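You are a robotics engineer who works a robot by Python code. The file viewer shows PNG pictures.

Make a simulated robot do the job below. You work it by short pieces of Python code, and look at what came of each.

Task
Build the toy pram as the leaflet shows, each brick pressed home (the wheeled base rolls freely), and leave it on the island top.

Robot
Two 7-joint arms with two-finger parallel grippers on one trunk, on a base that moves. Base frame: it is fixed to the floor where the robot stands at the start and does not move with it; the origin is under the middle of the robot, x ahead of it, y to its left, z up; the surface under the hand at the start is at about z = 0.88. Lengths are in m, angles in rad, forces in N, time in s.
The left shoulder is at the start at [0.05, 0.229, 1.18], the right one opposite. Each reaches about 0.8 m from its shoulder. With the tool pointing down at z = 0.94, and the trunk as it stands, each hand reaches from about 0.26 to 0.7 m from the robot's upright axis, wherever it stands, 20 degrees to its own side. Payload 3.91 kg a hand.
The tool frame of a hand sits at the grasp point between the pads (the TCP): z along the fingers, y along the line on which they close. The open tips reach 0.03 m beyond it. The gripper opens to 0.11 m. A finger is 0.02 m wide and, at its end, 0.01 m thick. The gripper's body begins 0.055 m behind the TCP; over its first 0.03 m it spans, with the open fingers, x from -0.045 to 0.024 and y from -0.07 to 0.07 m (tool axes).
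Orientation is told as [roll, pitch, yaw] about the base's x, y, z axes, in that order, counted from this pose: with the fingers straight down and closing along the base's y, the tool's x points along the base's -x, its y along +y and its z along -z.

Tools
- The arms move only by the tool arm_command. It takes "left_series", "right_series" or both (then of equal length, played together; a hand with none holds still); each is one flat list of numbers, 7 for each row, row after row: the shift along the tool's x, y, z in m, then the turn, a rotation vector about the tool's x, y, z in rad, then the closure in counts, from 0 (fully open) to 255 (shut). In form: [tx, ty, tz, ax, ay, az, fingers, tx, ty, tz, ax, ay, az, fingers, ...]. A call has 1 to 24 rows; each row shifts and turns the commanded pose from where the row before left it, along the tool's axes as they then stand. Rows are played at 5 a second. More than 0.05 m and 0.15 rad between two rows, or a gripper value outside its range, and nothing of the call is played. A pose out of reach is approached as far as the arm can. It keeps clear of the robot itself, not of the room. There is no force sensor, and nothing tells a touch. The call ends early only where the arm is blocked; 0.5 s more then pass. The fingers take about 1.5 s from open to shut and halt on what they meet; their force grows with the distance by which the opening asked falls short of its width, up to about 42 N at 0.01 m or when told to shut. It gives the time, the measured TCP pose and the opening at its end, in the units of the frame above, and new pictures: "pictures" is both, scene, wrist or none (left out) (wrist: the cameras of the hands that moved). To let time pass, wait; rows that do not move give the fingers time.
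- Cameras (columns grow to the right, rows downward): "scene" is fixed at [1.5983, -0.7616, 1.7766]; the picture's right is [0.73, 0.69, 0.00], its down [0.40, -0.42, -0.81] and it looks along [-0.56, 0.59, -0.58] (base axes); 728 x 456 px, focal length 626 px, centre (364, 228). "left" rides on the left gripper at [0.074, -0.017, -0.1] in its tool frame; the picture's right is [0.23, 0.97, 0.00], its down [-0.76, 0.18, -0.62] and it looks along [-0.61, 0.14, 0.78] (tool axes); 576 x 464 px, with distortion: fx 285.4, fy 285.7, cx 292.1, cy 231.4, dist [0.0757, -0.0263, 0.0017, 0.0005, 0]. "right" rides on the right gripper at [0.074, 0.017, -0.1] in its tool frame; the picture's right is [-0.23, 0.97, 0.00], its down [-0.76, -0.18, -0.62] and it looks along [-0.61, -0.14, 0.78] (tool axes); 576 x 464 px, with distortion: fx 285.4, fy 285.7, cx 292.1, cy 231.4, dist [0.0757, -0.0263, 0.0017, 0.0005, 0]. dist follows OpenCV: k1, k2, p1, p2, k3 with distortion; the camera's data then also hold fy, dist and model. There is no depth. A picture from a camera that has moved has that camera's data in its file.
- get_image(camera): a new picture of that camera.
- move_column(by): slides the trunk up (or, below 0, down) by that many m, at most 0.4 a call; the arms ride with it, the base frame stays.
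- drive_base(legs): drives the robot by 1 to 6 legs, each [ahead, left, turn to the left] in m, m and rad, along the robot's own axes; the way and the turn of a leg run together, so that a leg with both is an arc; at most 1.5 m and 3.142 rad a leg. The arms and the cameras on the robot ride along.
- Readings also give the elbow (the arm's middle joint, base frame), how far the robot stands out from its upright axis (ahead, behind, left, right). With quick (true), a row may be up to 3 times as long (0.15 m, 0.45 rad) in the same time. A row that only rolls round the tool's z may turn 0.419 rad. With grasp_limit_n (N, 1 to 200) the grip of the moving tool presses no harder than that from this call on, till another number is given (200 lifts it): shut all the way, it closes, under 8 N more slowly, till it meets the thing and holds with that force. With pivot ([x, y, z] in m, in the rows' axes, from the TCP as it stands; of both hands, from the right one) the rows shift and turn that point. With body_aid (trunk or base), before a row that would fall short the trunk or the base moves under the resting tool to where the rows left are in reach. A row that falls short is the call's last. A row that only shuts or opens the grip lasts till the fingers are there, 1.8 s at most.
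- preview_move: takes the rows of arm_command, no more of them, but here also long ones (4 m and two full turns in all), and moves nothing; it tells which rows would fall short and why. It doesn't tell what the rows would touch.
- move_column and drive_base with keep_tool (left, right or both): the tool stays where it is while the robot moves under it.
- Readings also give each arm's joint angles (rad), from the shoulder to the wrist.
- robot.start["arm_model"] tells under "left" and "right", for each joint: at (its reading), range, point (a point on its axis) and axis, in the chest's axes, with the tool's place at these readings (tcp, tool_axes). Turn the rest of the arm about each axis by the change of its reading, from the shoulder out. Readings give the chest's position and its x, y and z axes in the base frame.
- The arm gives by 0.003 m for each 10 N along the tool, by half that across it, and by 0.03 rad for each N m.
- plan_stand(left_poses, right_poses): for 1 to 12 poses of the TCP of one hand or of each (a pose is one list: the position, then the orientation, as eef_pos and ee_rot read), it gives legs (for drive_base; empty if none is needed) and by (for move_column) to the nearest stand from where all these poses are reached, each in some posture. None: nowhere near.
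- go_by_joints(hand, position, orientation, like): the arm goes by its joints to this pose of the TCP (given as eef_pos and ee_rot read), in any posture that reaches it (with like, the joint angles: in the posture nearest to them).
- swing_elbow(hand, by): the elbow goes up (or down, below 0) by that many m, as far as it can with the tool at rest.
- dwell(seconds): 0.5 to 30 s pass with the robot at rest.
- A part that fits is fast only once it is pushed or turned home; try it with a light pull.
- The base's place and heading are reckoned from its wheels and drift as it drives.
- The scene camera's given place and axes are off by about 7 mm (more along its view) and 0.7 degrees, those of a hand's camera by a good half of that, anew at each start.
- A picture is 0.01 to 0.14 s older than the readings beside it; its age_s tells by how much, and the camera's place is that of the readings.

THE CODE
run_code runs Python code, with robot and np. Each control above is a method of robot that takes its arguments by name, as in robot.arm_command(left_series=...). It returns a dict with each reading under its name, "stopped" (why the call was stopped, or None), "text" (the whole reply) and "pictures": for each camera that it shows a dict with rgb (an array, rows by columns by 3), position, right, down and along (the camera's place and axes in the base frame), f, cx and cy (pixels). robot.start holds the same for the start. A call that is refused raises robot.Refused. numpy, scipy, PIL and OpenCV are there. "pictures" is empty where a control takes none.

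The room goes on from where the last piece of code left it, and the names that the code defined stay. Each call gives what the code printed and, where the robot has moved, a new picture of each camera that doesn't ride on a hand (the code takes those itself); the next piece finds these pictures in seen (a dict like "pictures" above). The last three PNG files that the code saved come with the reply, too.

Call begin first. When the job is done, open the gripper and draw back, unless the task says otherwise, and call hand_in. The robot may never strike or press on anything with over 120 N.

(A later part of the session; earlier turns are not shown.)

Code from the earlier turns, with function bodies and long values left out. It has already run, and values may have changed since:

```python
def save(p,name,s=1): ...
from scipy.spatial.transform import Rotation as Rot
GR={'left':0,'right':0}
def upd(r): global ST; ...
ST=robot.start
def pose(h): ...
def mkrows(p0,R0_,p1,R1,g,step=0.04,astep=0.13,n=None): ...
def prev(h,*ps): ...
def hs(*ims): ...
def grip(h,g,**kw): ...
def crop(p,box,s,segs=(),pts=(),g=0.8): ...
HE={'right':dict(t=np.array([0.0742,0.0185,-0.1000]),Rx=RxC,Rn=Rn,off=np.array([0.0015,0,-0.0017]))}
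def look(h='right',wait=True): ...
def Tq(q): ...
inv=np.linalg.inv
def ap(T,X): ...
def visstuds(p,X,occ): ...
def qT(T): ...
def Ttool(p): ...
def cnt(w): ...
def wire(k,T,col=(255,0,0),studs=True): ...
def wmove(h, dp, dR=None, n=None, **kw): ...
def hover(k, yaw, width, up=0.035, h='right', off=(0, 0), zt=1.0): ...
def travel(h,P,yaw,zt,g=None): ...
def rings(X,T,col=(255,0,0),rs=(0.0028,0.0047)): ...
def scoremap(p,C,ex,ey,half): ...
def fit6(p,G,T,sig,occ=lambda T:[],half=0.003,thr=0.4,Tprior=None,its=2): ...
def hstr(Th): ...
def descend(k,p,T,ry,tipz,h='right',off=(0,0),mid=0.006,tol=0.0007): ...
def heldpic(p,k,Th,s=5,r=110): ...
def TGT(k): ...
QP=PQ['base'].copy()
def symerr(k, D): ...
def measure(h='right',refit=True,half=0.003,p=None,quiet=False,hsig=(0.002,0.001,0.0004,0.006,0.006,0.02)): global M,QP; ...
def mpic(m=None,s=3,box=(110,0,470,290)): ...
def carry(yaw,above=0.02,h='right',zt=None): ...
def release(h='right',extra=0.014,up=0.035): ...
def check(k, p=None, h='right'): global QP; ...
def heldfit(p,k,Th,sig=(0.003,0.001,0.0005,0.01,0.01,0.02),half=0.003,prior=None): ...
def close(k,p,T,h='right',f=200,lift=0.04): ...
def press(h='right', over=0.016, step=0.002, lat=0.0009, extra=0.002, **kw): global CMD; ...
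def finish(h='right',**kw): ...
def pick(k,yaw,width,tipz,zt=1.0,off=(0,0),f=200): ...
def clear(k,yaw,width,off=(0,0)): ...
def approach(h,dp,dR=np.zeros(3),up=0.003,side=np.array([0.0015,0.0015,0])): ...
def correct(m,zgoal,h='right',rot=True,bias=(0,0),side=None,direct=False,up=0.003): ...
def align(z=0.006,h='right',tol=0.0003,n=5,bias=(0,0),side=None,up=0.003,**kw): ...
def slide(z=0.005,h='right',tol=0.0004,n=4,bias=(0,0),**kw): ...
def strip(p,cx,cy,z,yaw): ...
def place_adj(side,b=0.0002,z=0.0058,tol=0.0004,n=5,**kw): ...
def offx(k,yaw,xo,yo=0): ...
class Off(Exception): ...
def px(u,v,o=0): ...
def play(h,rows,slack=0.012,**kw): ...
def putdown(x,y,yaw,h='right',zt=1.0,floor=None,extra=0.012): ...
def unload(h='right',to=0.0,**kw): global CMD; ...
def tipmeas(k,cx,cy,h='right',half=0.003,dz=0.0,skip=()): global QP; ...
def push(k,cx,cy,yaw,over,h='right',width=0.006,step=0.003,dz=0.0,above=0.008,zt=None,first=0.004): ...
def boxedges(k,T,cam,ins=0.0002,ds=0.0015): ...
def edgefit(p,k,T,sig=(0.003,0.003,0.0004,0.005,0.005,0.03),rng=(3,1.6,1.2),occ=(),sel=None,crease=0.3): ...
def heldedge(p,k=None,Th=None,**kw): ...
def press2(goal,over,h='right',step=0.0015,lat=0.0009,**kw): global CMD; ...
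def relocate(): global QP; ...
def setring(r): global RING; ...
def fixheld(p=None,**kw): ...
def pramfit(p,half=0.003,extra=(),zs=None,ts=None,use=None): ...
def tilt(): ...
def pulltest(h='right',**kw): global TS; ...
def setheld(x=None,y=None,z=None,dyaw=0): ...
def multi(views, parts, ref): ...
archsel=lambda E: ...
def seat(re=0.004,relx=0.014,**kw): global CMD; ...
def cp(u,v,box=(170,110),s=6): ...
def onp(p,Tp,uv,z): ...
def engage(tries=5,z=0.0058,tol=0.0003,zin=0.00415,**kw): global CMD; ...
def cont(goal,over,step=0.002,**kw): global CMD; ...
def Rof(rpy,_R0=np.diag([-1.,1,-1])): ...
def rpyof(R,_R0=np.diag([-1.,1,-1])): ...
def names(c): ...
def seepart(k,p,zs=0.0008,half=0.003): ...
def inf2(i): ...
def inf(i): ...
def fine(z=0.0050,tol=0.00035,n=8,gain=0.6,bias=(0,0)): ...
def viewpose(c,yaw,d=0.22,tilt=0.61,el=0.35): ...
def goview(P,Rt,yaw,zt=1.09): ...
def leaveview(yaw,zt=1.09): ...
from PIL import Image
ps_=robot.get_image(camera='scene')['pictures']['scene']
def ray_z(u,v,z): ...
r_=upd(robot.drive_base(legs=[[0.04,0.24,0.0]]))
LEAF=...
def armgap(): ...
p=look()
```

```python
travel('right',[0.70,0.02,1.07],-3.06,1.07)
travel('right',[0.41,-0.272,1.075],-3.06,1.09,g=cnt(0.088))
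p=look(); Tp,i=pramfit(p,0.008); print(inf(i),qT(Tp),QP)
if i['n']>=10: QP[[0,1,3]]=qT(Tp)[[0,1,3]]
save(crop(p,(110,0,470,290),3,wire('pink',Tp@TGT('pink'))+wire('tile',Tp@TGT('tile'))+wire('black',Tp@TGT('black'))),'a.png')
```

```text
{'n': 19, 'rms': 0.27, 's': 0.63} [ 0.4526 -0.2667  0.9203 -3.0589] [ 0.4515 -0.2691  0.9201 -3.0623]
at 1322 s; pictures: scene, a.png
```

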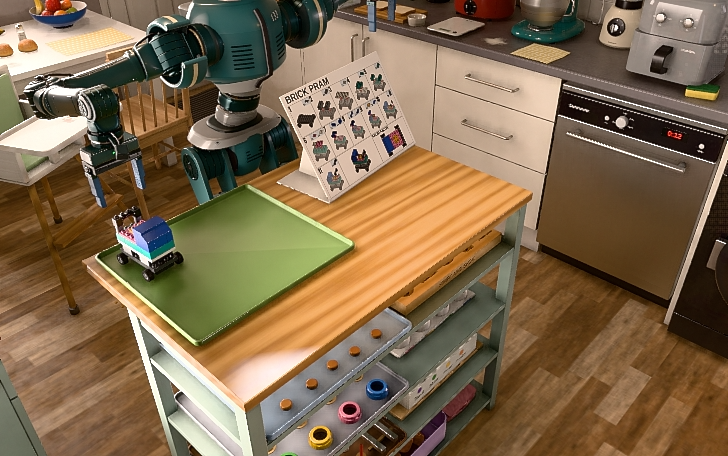

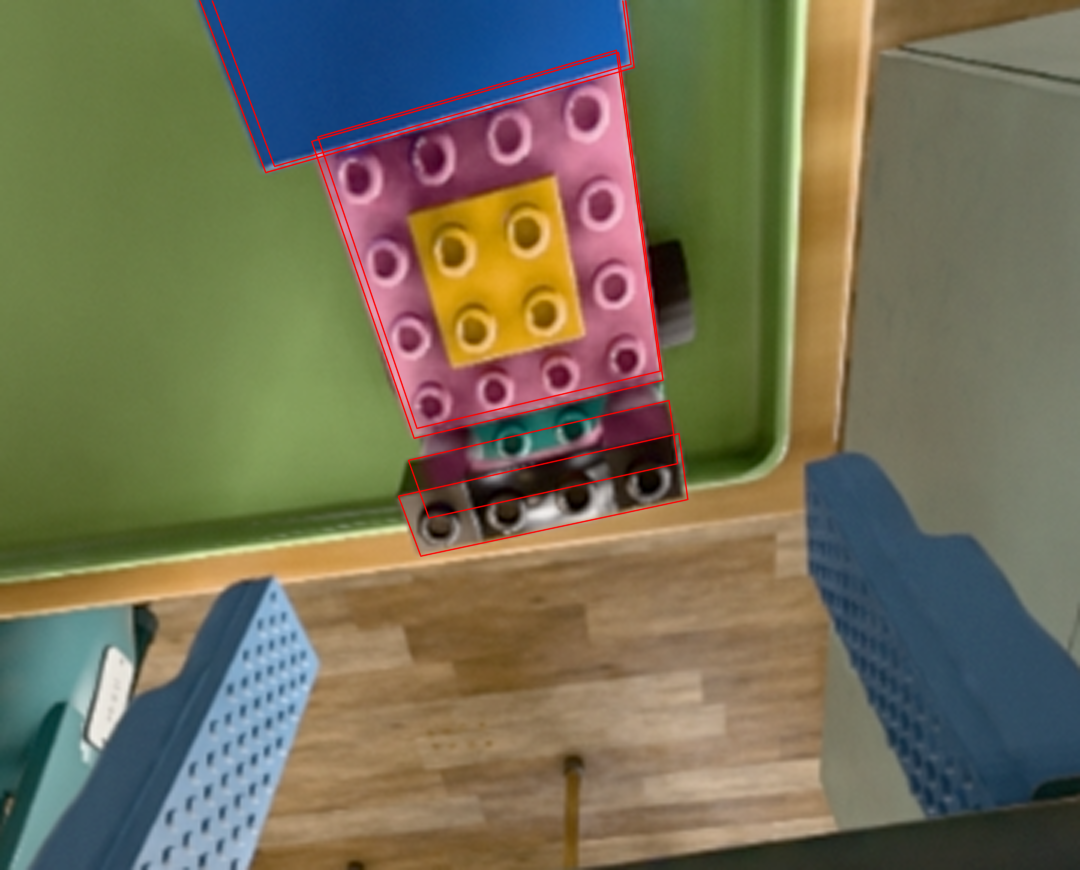

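```python
def graberr(p,tipz,cx=0.0):
    Tp,i=pramfit(p,0.004)
    if i['n']<6: print('few studs',inf(i)); Tp=Tq(QP)
    Pd=ap(Tp,np.array([cx,0,tipz+0.030])); Rd=Rof([0,0,qT(Tp)[3]])
    return Pd-p['tcp'],Rot.from_matrix(Rd@p['R'].T).as_rotvec(),i,Tp
Pd_=ap(Tq(QP),np.array([0.0,0,0.13])); travel('right',Pd_,-3.06,1.075)
for tz_ in(0.065,0.035,0.016,0.016):
    p=look(); e_,r_,i,Tp=graberr(p,tz_); print(tz_,inf(i),e_*1e3,r_*1e3)
    if np.hypot(*e_[:2])>0.006: break
    if np.abs(e_).max()>0.0008: wmove('right',e_,r_,step=0.008)
p=look(); e_,r_,i,Tp=graberr(p,0.016); print(inf(i),e_*1e3,r_*1e3); save(p['rgb'],'a.png')
```

```text
0.065 {'n': 15, 'rms': 0.14, 's': 0.63} [ -0.4212  -1.6937 -35.328 ] [-1.7092  3.0247  5.2421]
0.035 {'n': 14, 'rms': 0.1, 's': 0.62} [  0.4175  -0.4675 -29.1291] [ 3.6639 -4.0056 -1.9303]
0.016 {'n': 10, 'rms': 0.1, 's': 0.67} [  0.0695   0.9717 -19.8297] [-3.069   1.8254  0.4544]
few studs {'n': 2, 'rms': 0.02, 's': 0.6}
0.016 {'n': 2, 'rms': 0.02, 's': 0.6} [-0.1568  0.9463  1.6113] [-2.5693  2.5001 -1.2386]
few studs {'n': 4, 'rms': 0.05, 's': 0.63}
{'n': 4, 'rms': 0.05, 's': 0.63} [-0.1489 -1.0758 -0.761 ] [ 3.3043 -5.2199 -1.7025]
at 1330 s; pictures: scene, a.png
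```

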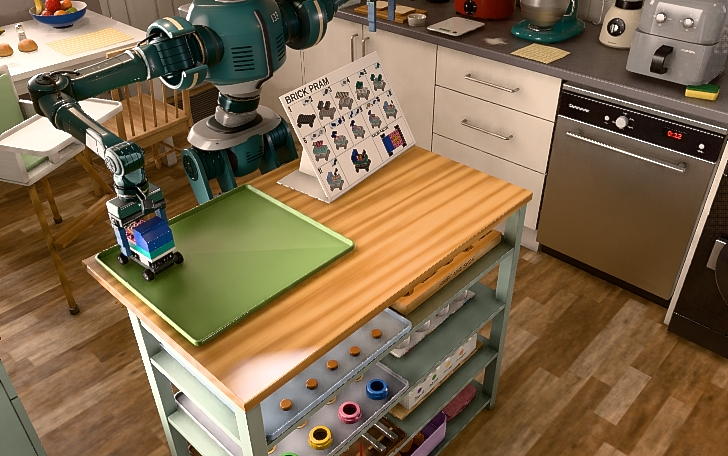

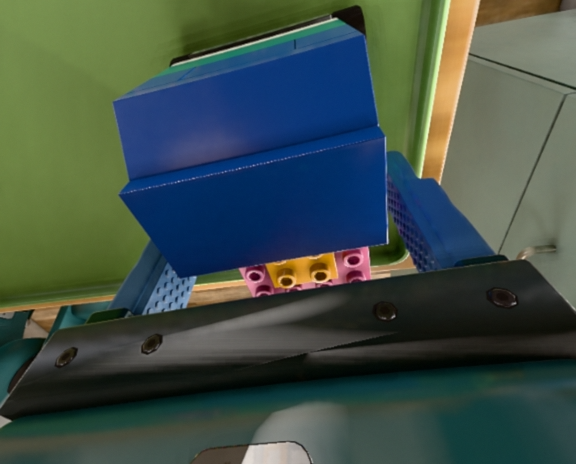

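```python
grip('right',cnt(0.071)); grip('right',255,grasp_limit_n=22); pG=look(); print(pG['open'],pG['tcp'],ST['right_eef_pos'])
ZG=pG['tcp'][2]
wmove('right',[0,0,0.006],step=0.002); wmove('right',[0,0,0.014],step=0.004); pL=look(); print(pL['open'],pL['tcp'])
save(hs(pG['rgb'],pL['rgb']),'a.png')
ps_=robot.get_image(camera='scene')['pictures']['scene']; save(np.array(Image.fromarray(ps_['rgb'][150:310,70:230]).resize((800,800),Image.BICUBIC)),'b.png')
```

```text
0.0634 [ 0.4527 -0.2658  0.9669] [0.4511, -0.2655, 0.9664]
0.0634 [ 0.453  -0.2654  0.9875]
at 1335 s; pictures: scene, a.png, b.png
```

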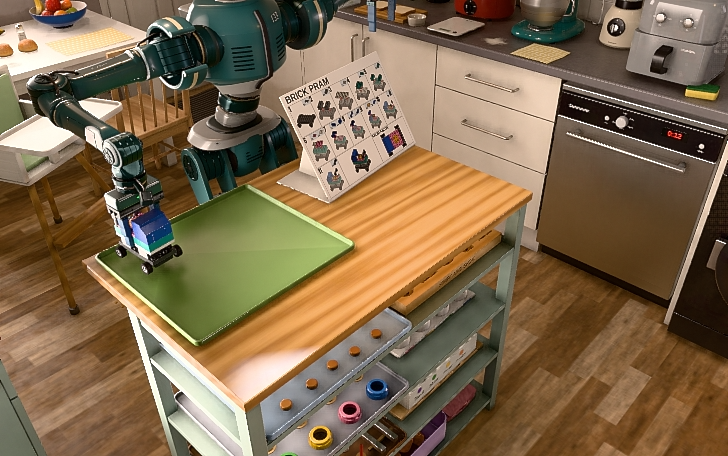

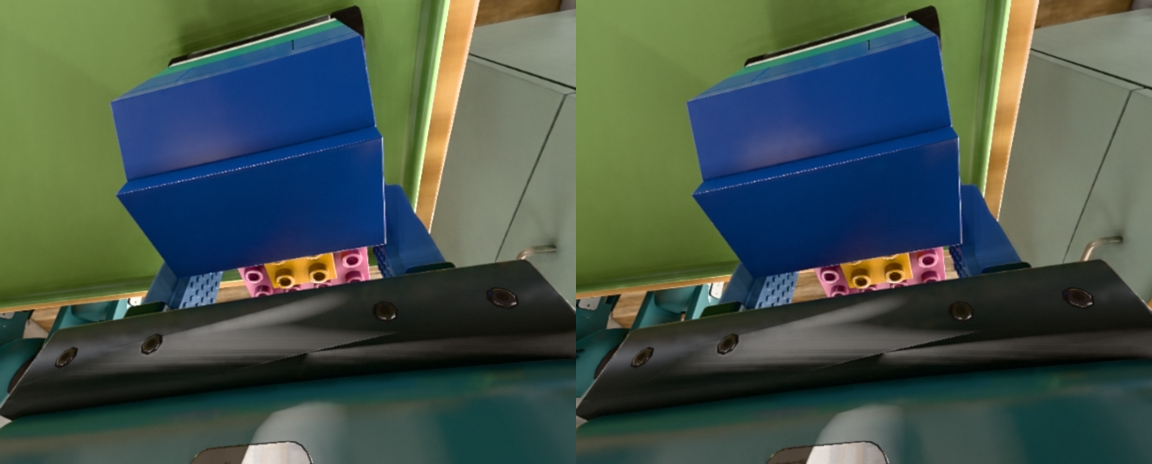

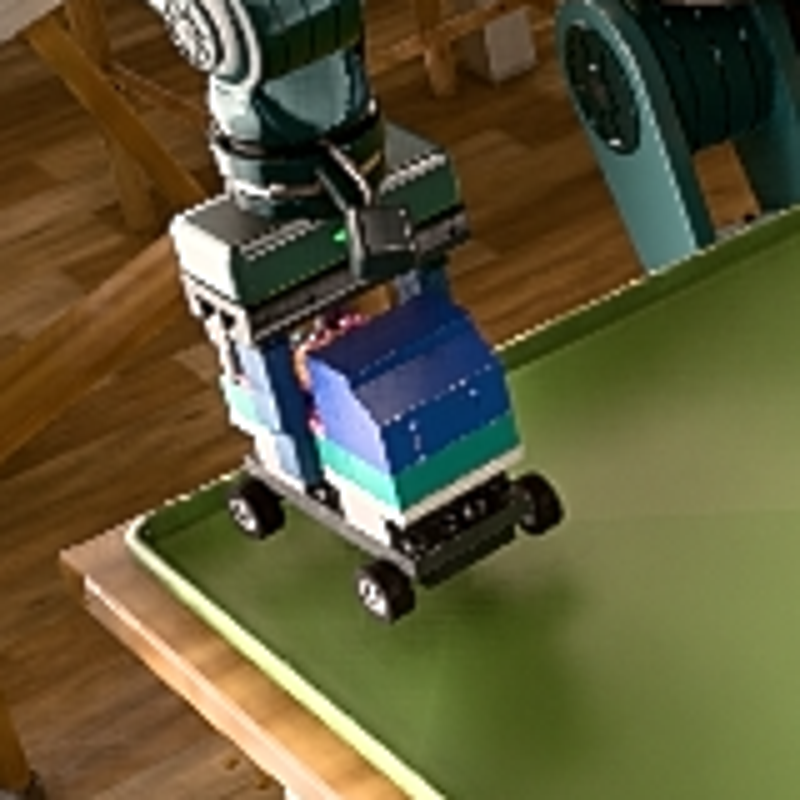

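```python
def slowto(P,step=0.012):
    a,Ra=pose('right'); a=a+HE['right']['off']
    return play('right',mkrows(a,Ra,np.array(P,float),Rof([0,0,-3.06]),GR['right'],step,0.05))
print(GR)
for P_ in([0.453,-0.265,1.015],[0.58,-0.12,1.015],[0.715,0.03,1.015],[0.72,0.21,1.015]):
    slowto(P_); print(ST['right_eef_pos'],ST['right_opening'],armgap()[0])
    assert ST['right_opening']>0.06
slowto([0.72,0.21,0.973],0.006); p=look(); print(p['tcp'],ST['right_eef_pos'],ST['right_ee_rot'])
save(hs(pL['rgb'],p['rgb']),'a.png')
ps_=robot.get_image(camera='scene')['pictures']['scene']; save(np.array(Image.fromarray(ps_['rgb'][120:280,290:450]).resize((800,800),Image.BICUBIC)),'b.png')
```

```text
{'left': 0, 'right': 255}
[0.4499, -0.2642, 1.0156] 0.0634 [0.29  0.45  0.429]
[0.5802, -0.1211, 1.0166] 0.0634 [0.29  0.355 0.294]
[0.7107, 0.0292, 1.0181] 0.0634 [0.238 0.273 0.226]
[0.7163, 0.2109, 1.0143] 0.0634 [0.154 0.17  0.186]
[0.7226 0.2088 0.9749] [0.7218, 0.2089, 0.9761] [-0.002, 0.001, -3.062]
at 1350 s; pictures: scene, a.png, b.png
```

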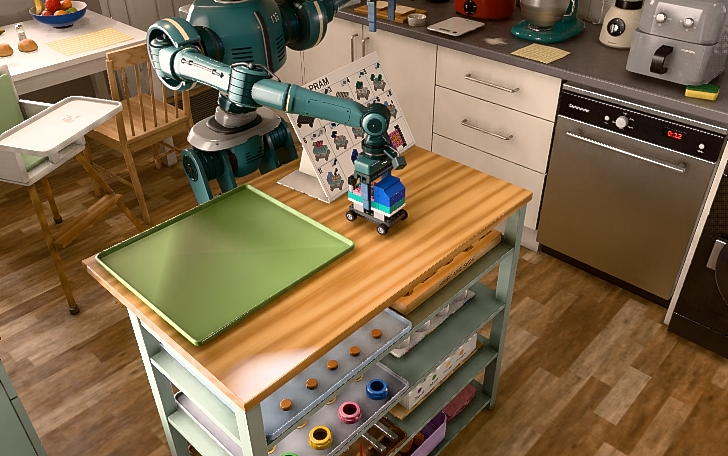

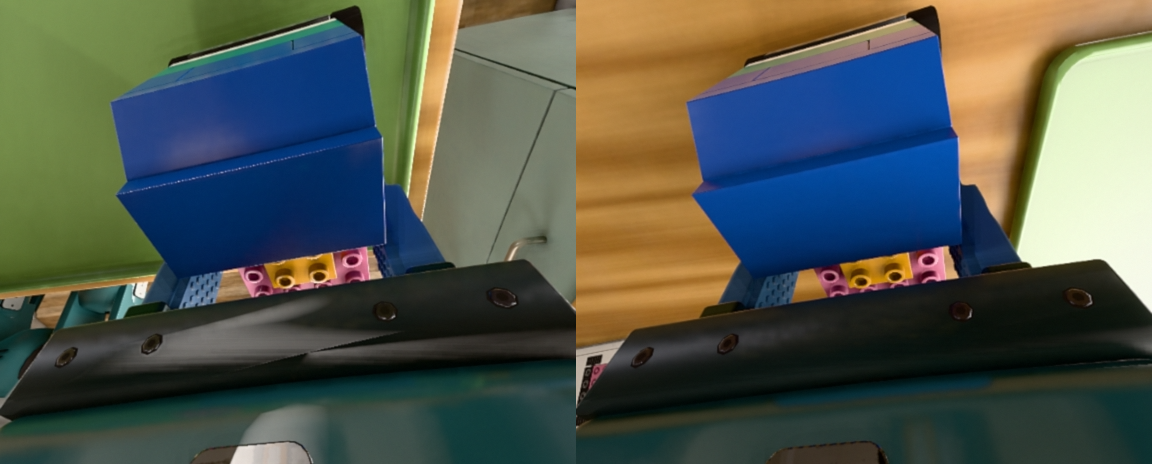

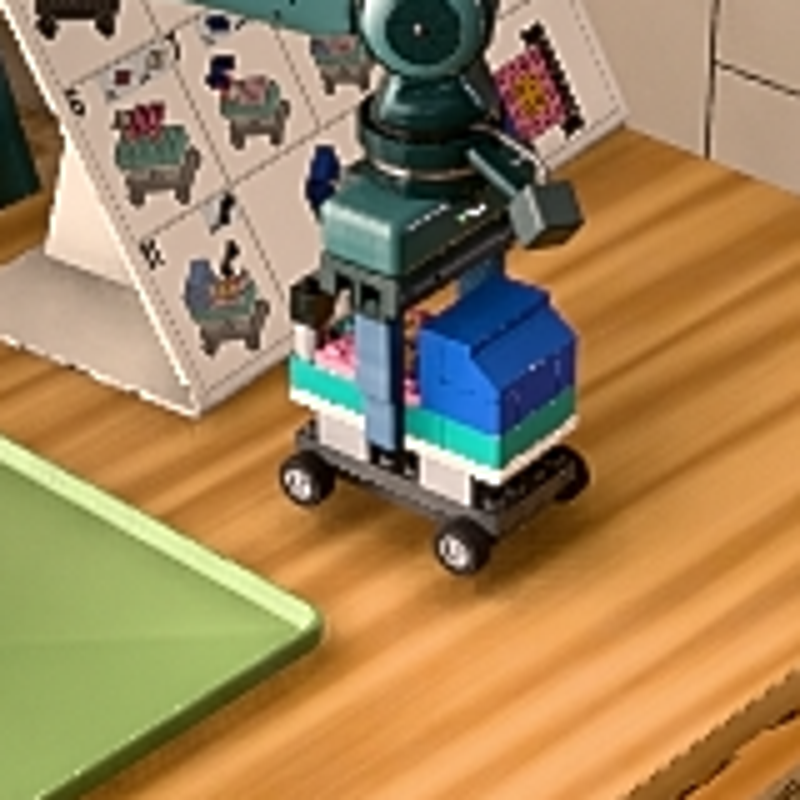

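```python
z0_=p['tcp'][2]; c_=0; LOG=[]
for s_ in(0.004,0.003,0.002,0.0015,0.0015,0.0015,0.0015,0.0015,0.0015):
    wmove('right',[0,0,-s_],step=0.002); c_+=s_; p=look(); LOG.append(p)
    lag=p['tcp'][2]-(z0_-c_); print('cmd %.4f tcp %.4f read %.4f lag %.1f'%(z0_-c_,p['tcp'][2],ST['right_eef_pos'][2],lag*1e3),ST['right_ee_rot'])
    if lag>0.0022: break
save(hs(pL['rgb'],p['rgb']),'a.png')
ps_=robot.get_image(camera='scene')['pictures']['scene']; save(np.array(Image.fromarray(ps_['rgb'][120:280,290:450]).resize((800,800),Image.BICUBIC)),'b.png')
```

```text
cmd 0.9709 tcp 0.9710 read 0.9717 lag 0.0 [-0.002, 0.003, -3.062]
cmd 0.9679 tcp 0.9676 read 0.9689 lag -0.4 [-0.002, 0.003, -3.062]
cmd 0.9659 tcp 0.9653 read 0.9656 lag -0.7 [-0.002, 0.001, -3.062]
cmd 0.9644 tcp 0.9634 read 0.9639 lag -1.1 [-0.002, 0.001, -3.062]
cmd 0.9629 tcp 0.9621 read 0.9627 lag -0.8 [0.0, 0.001, -3.062]
cmd 0.9614 tcp 0.9618 read 0.9624 lag 0.4 [0.0, -0.003, -3.062]
cmd 0.9599 tcp 0.9618 read 0.9628 lag 1.9 [0.001, -0.003, -3.062]
cmd 0.9584 tcp 0.9618 read 0.9628 lag 3.4 [0.001, -0.003, -3.062]
at 1359 s; pictures: scene, a.png, b.png
```

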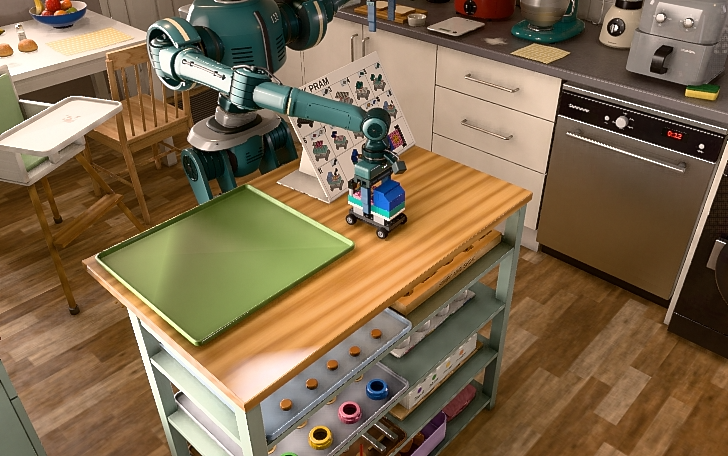

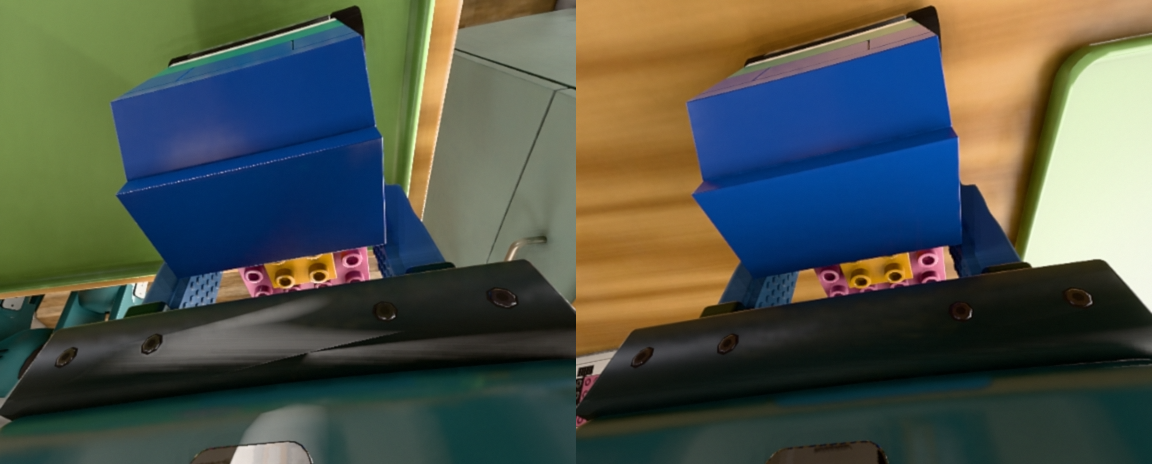

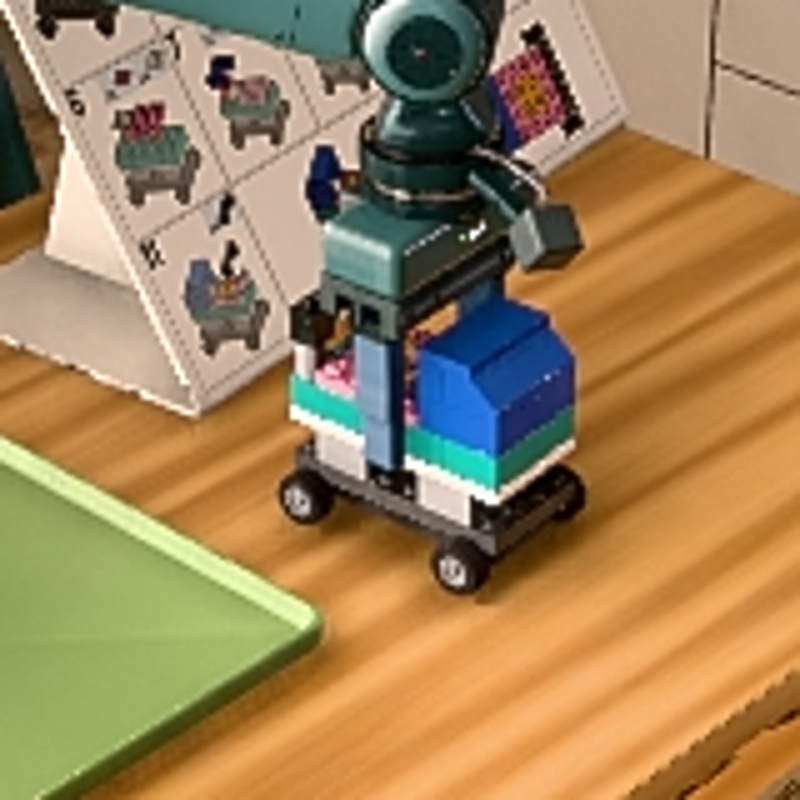

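```python
wmove('right',[0,0,0.0035],step=0.002); p=look(); print(p['tcp'])
grip('right',cnt(0.069)); grip('right',cnt(0.095)); pa=look(); upd(robot.dwell(seconds=1.5)); pb=look()
print(ST['right_opening'],np.abs(pa['rgb'].astype(int)-pb['rgb']).mean())
wmove('right',[0,0,0.02],step=0.006); wmove('right',[0,0,0.10],step=0.015)
p=look(); QP[:]=[pa['tcp'][0],pa['tcp'][1],0.9201-(ZG-0.9618),-3.061]
Tp,i=pramfit(p,0.006); print(inf(i),qT(Tp)); 
if i['n']>=8: QP[:]=qT(Tp)
save(hs(pb['rgb'],p['rgb']),'a.png')
```

```text
[0.7215 0.2095 0.9626]
0.0953 13.455724177841635
{'n': 13, 'rms': 0.11, 's': 0.65} [ 0.7216  0.2104  0.916  -3.0684]
at 1368 s; pictures: scene, a.png
```

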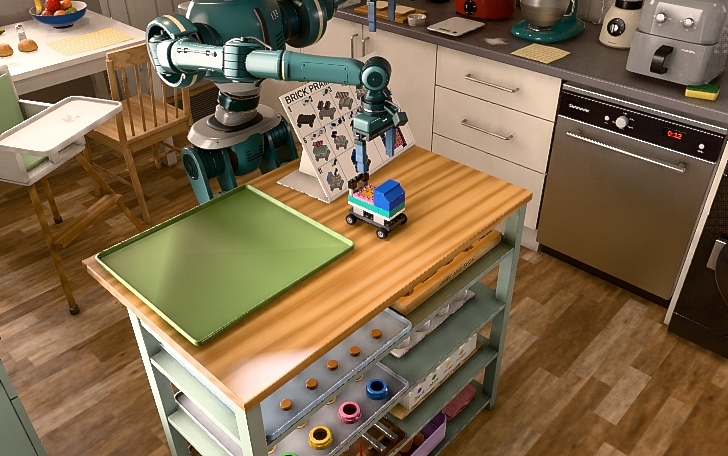

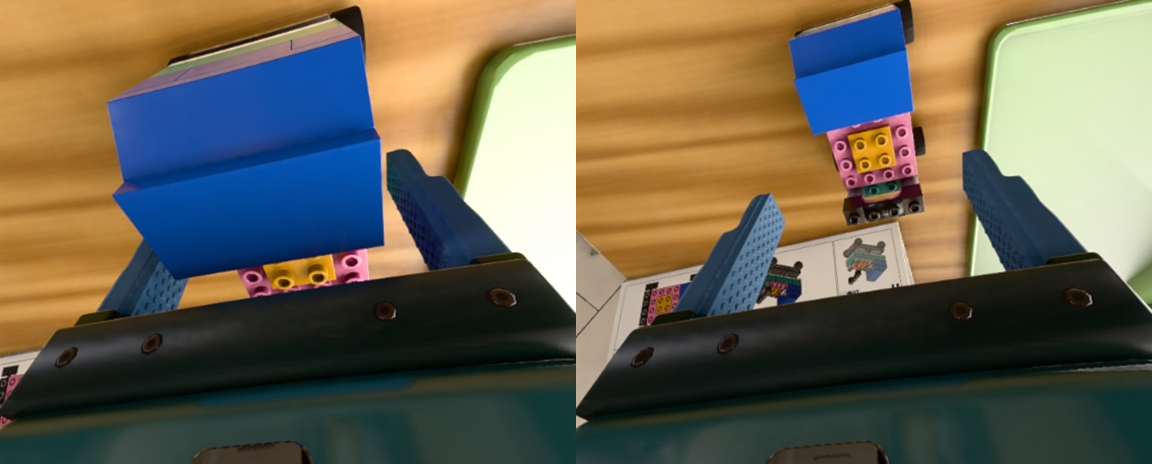

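```python
upd(robot.dwell(seconds=10)); p=look(); Tp,i=pramfit(p,0.006); print(inf(i),qT(Tp),(qT(Tp)-QP)*1e3)
travel('right',[0.70,0.03,1.10],-3.06,1.10); travel('right',[0.60,-0.06,1.10],-3.06,1.10)
cc=np.array([QP[0],QP[1],0.951]); Pv,Rv=viewpose(cc,1.25,d=0.27); print(Pv)
t_=prev('right',([0.60,-0.06,1.10],[0,0,-1.6]),([0.60,-0.06,1.10],[0,0,0.0]),([0.60,-0.06,1.10],[0,0,0.6]),([Pv[0],Pv[1],1.09],[0,0,1.25]),([Pv[0],Pv[1],1.09],Rv),(Pv,Rv))
```

```text
{'n': 13, 'rms': 0.1, 's': 0.65} [ 0.7218  0.2104  0.9164 -3.0685] [ 0.2121 -0.0472  0.3381 -0.0892]
[0.6788 0.0816 1.004 ]
right hand would fall short: row 5, 6, 7, 8 (row 5: joint 7 at its end (1 is at the shoulder); short by 0.0 m and 0.14 rad; another posture of the arm reaches the last pose; with body_aid the robot looks for a place from which the rows are in reach)
at 1382 s; pictures: scene
```

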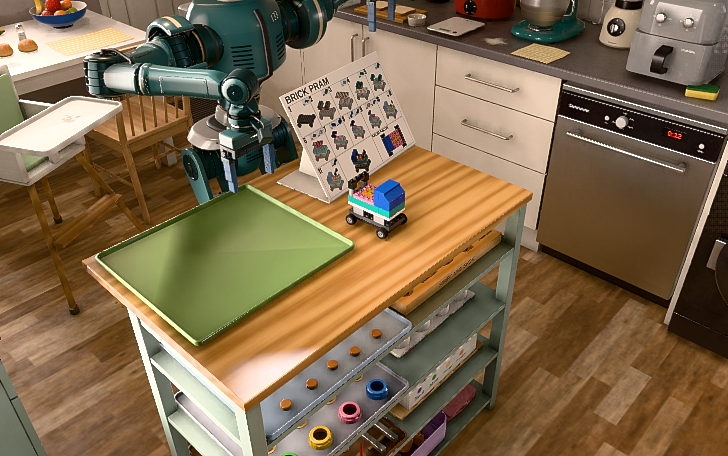

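```python
for yw in(0.85,0.7,0.55):
    Pv,Rv=viewpose(cc,yw,d=0.27); Pv=Pv+[0.02,-0.03,0]; print(yw,Pv)
    t_=prev('right',([0.60,-0.06,1.10],[0,0,-1.6]),([0.60,-0.06,1.10],[0,0,0.0]),([Pv[0],Pv[1],1.09],[0,0,yw]),([Pv[0],Pv[1],1.09],Rv),(Pv,Rv))
    B_=np.array([Pv+Rv@[x_,y_,z_] for x_,y_,z_ in[(0,0.067,0.03),(0,-0.067,0.03),(-0.045,0.07,-0.055),(-0.045,-0.07,-0.055),(0.024,0.07,-0.055),(0.024,-0.07,-0.055),(0.074,0.017,-0.1),(0,0,-0.27)]])
    print('leaflet',np.linalg.norm(B_[:,None]-LEAF[None],axis=2).min(1).round(3))
    X_=ap(inv(Tq(QP)),B_); print('pram',np.linalg.norm(np.maximum(0,np.abs(X_-[0,0,0.025])-[0.064,0.047,0.061]),axis=1).round(3))
```

```text
0.85 [0.652  0.0785 1.004 ]
right hand would fall short: row 6, 7, 8 (row 6: joint 7 at its end (1 is at the shoulder); short by 0.039 m and 0.227 rad; another posture of the arm reaches the last pose; with body_aid the robot looks for a place from which the rows are in reach)
leaflet [0.082 0.2   0.125 0.245 0.103 0.232 0.178 0.255]
pram [0.053 0.115 0.098 0.145 0.125 0.169 0.191 0.318]
0.7 [0.6378 0.093  1.004 ]
every row is in reach
leaflet [0.073 0.184 0.116 0.226 0.077 0.207 0.143 0.216]
pram [0.054 0.108 0.098 0.138 0.121 0.157 0.184 0.312]
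0.55 [0.6259 0.1095 1.004 ]
every row is in reach
leaflet [0.071 0.166 0.112 0.207 0.056 0.181 0.107 0.177]
pram [0.054 0.098 0.098 0.129 0.121 0.146 0.179 0.308]
at 1382 s; pictures: scene
```

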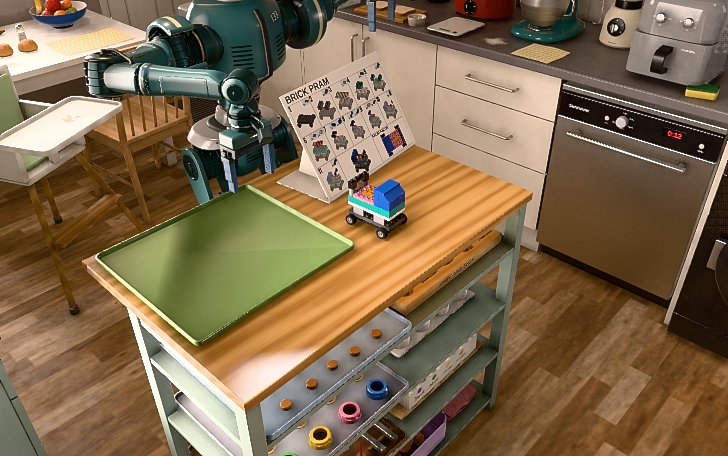

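```python
Pv,Rv=viewpose(cc,0.7,d=0.275); Pv=Pv+[0.02,-0.033,0]
travel('right',[0.60,-0.06,1.10],0.1,1.10,g=0)
t_=prev('right',([Pv[0],Pv[1],1.09],[0,0,0.7]),([Pv[0],Pv[1],1.09],Rv),(Pv,Rv))
if 'every row is in reach' in t_:
    pF=goview(Pv,Rv,0.7)
    save(np.ascontiguousarray(np.array(crop(pF,(190,60,440,300),4,[]))[::-1,::-1]),'a.png')
```

```text
every row is in reach
at 1392 s; pictures: scene, a.png
```

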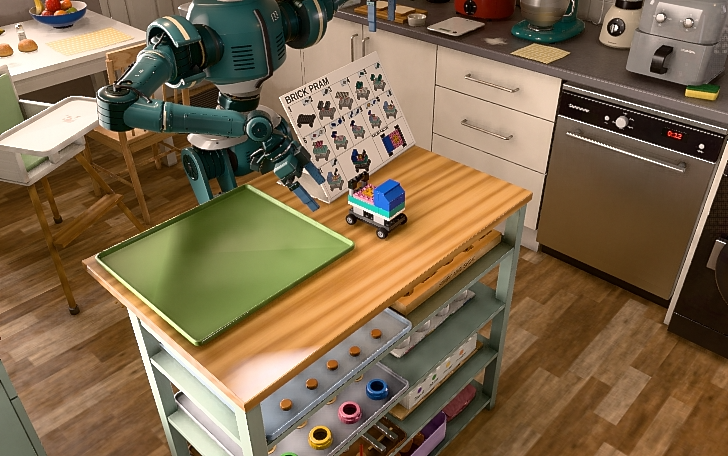

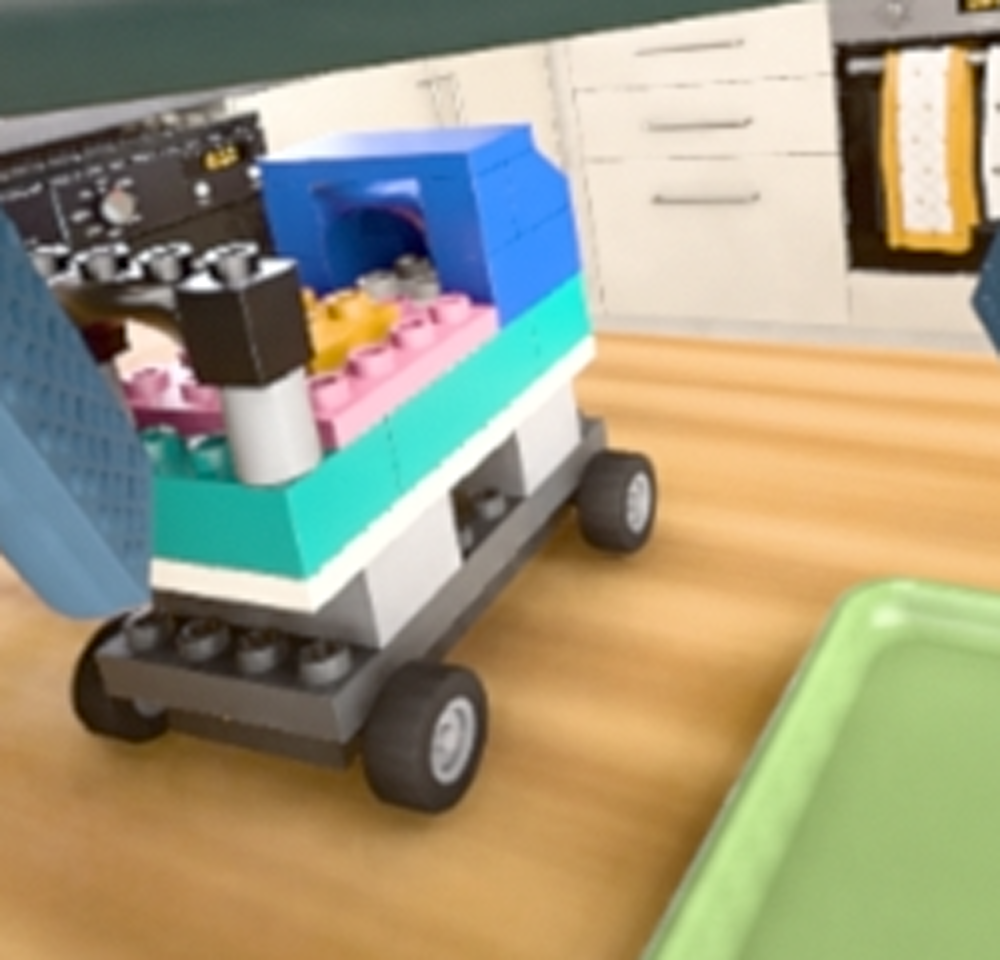

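```python
leaveview(0.7)
t_=prev('right',([0.60,-0.06,1.12],[0,0,0.1]),([0.48,-0.18,1.14],[0,0,-0.4]))
if 'every row is in reach' in t_:
    travel('right',[0.60,-0.06,1.12],0.1,1.12,g=0); travel('right',[0.48,-0.18,1.14],-0.4,1.14,g=0)
upd(robot.dwell(seconds=3)); print(ST['right_eef_pos'],ST['right_opening'],ST['left_eef_pos'],ST['left_opening'])
ps_=robot.get_image(camera='scene')['pictures']['scene']
save(hs(np.array(Image.fromarray(robot.start['pictures']['scene']['rgb'])),ps_['rgb']),'a.png')
```

```text
every row is in reach
[0.4801, -0.1793, 1.1417] 0.1104 [0.3767, 0.6062, 1.2472] 0.11
at 1402 s; pictures: scene, a.png
```

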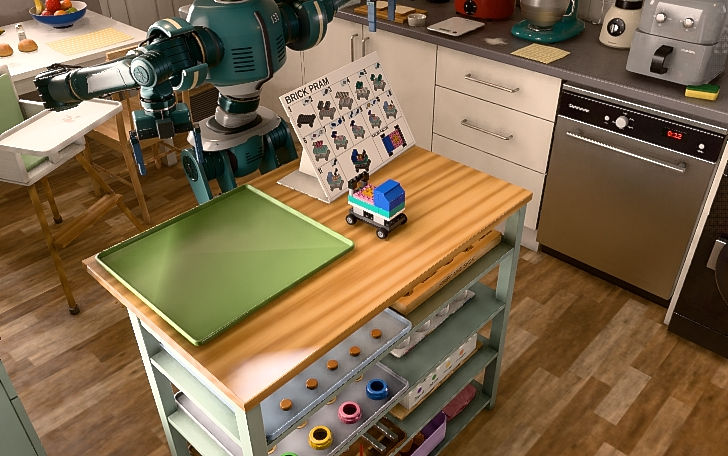

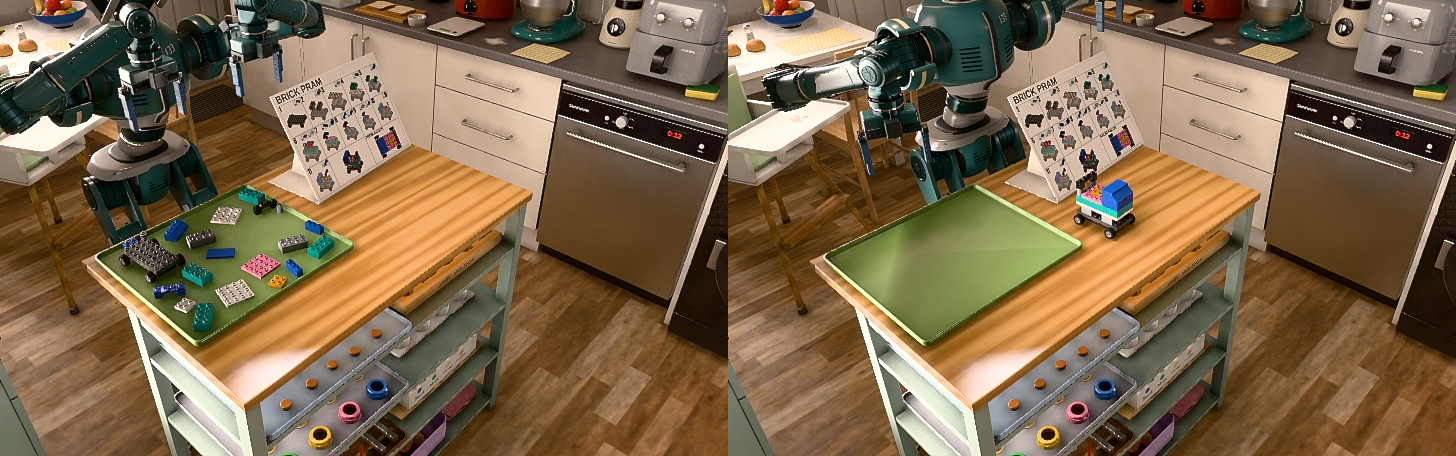

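Request:
hand_in()

```text
Handed in.
```

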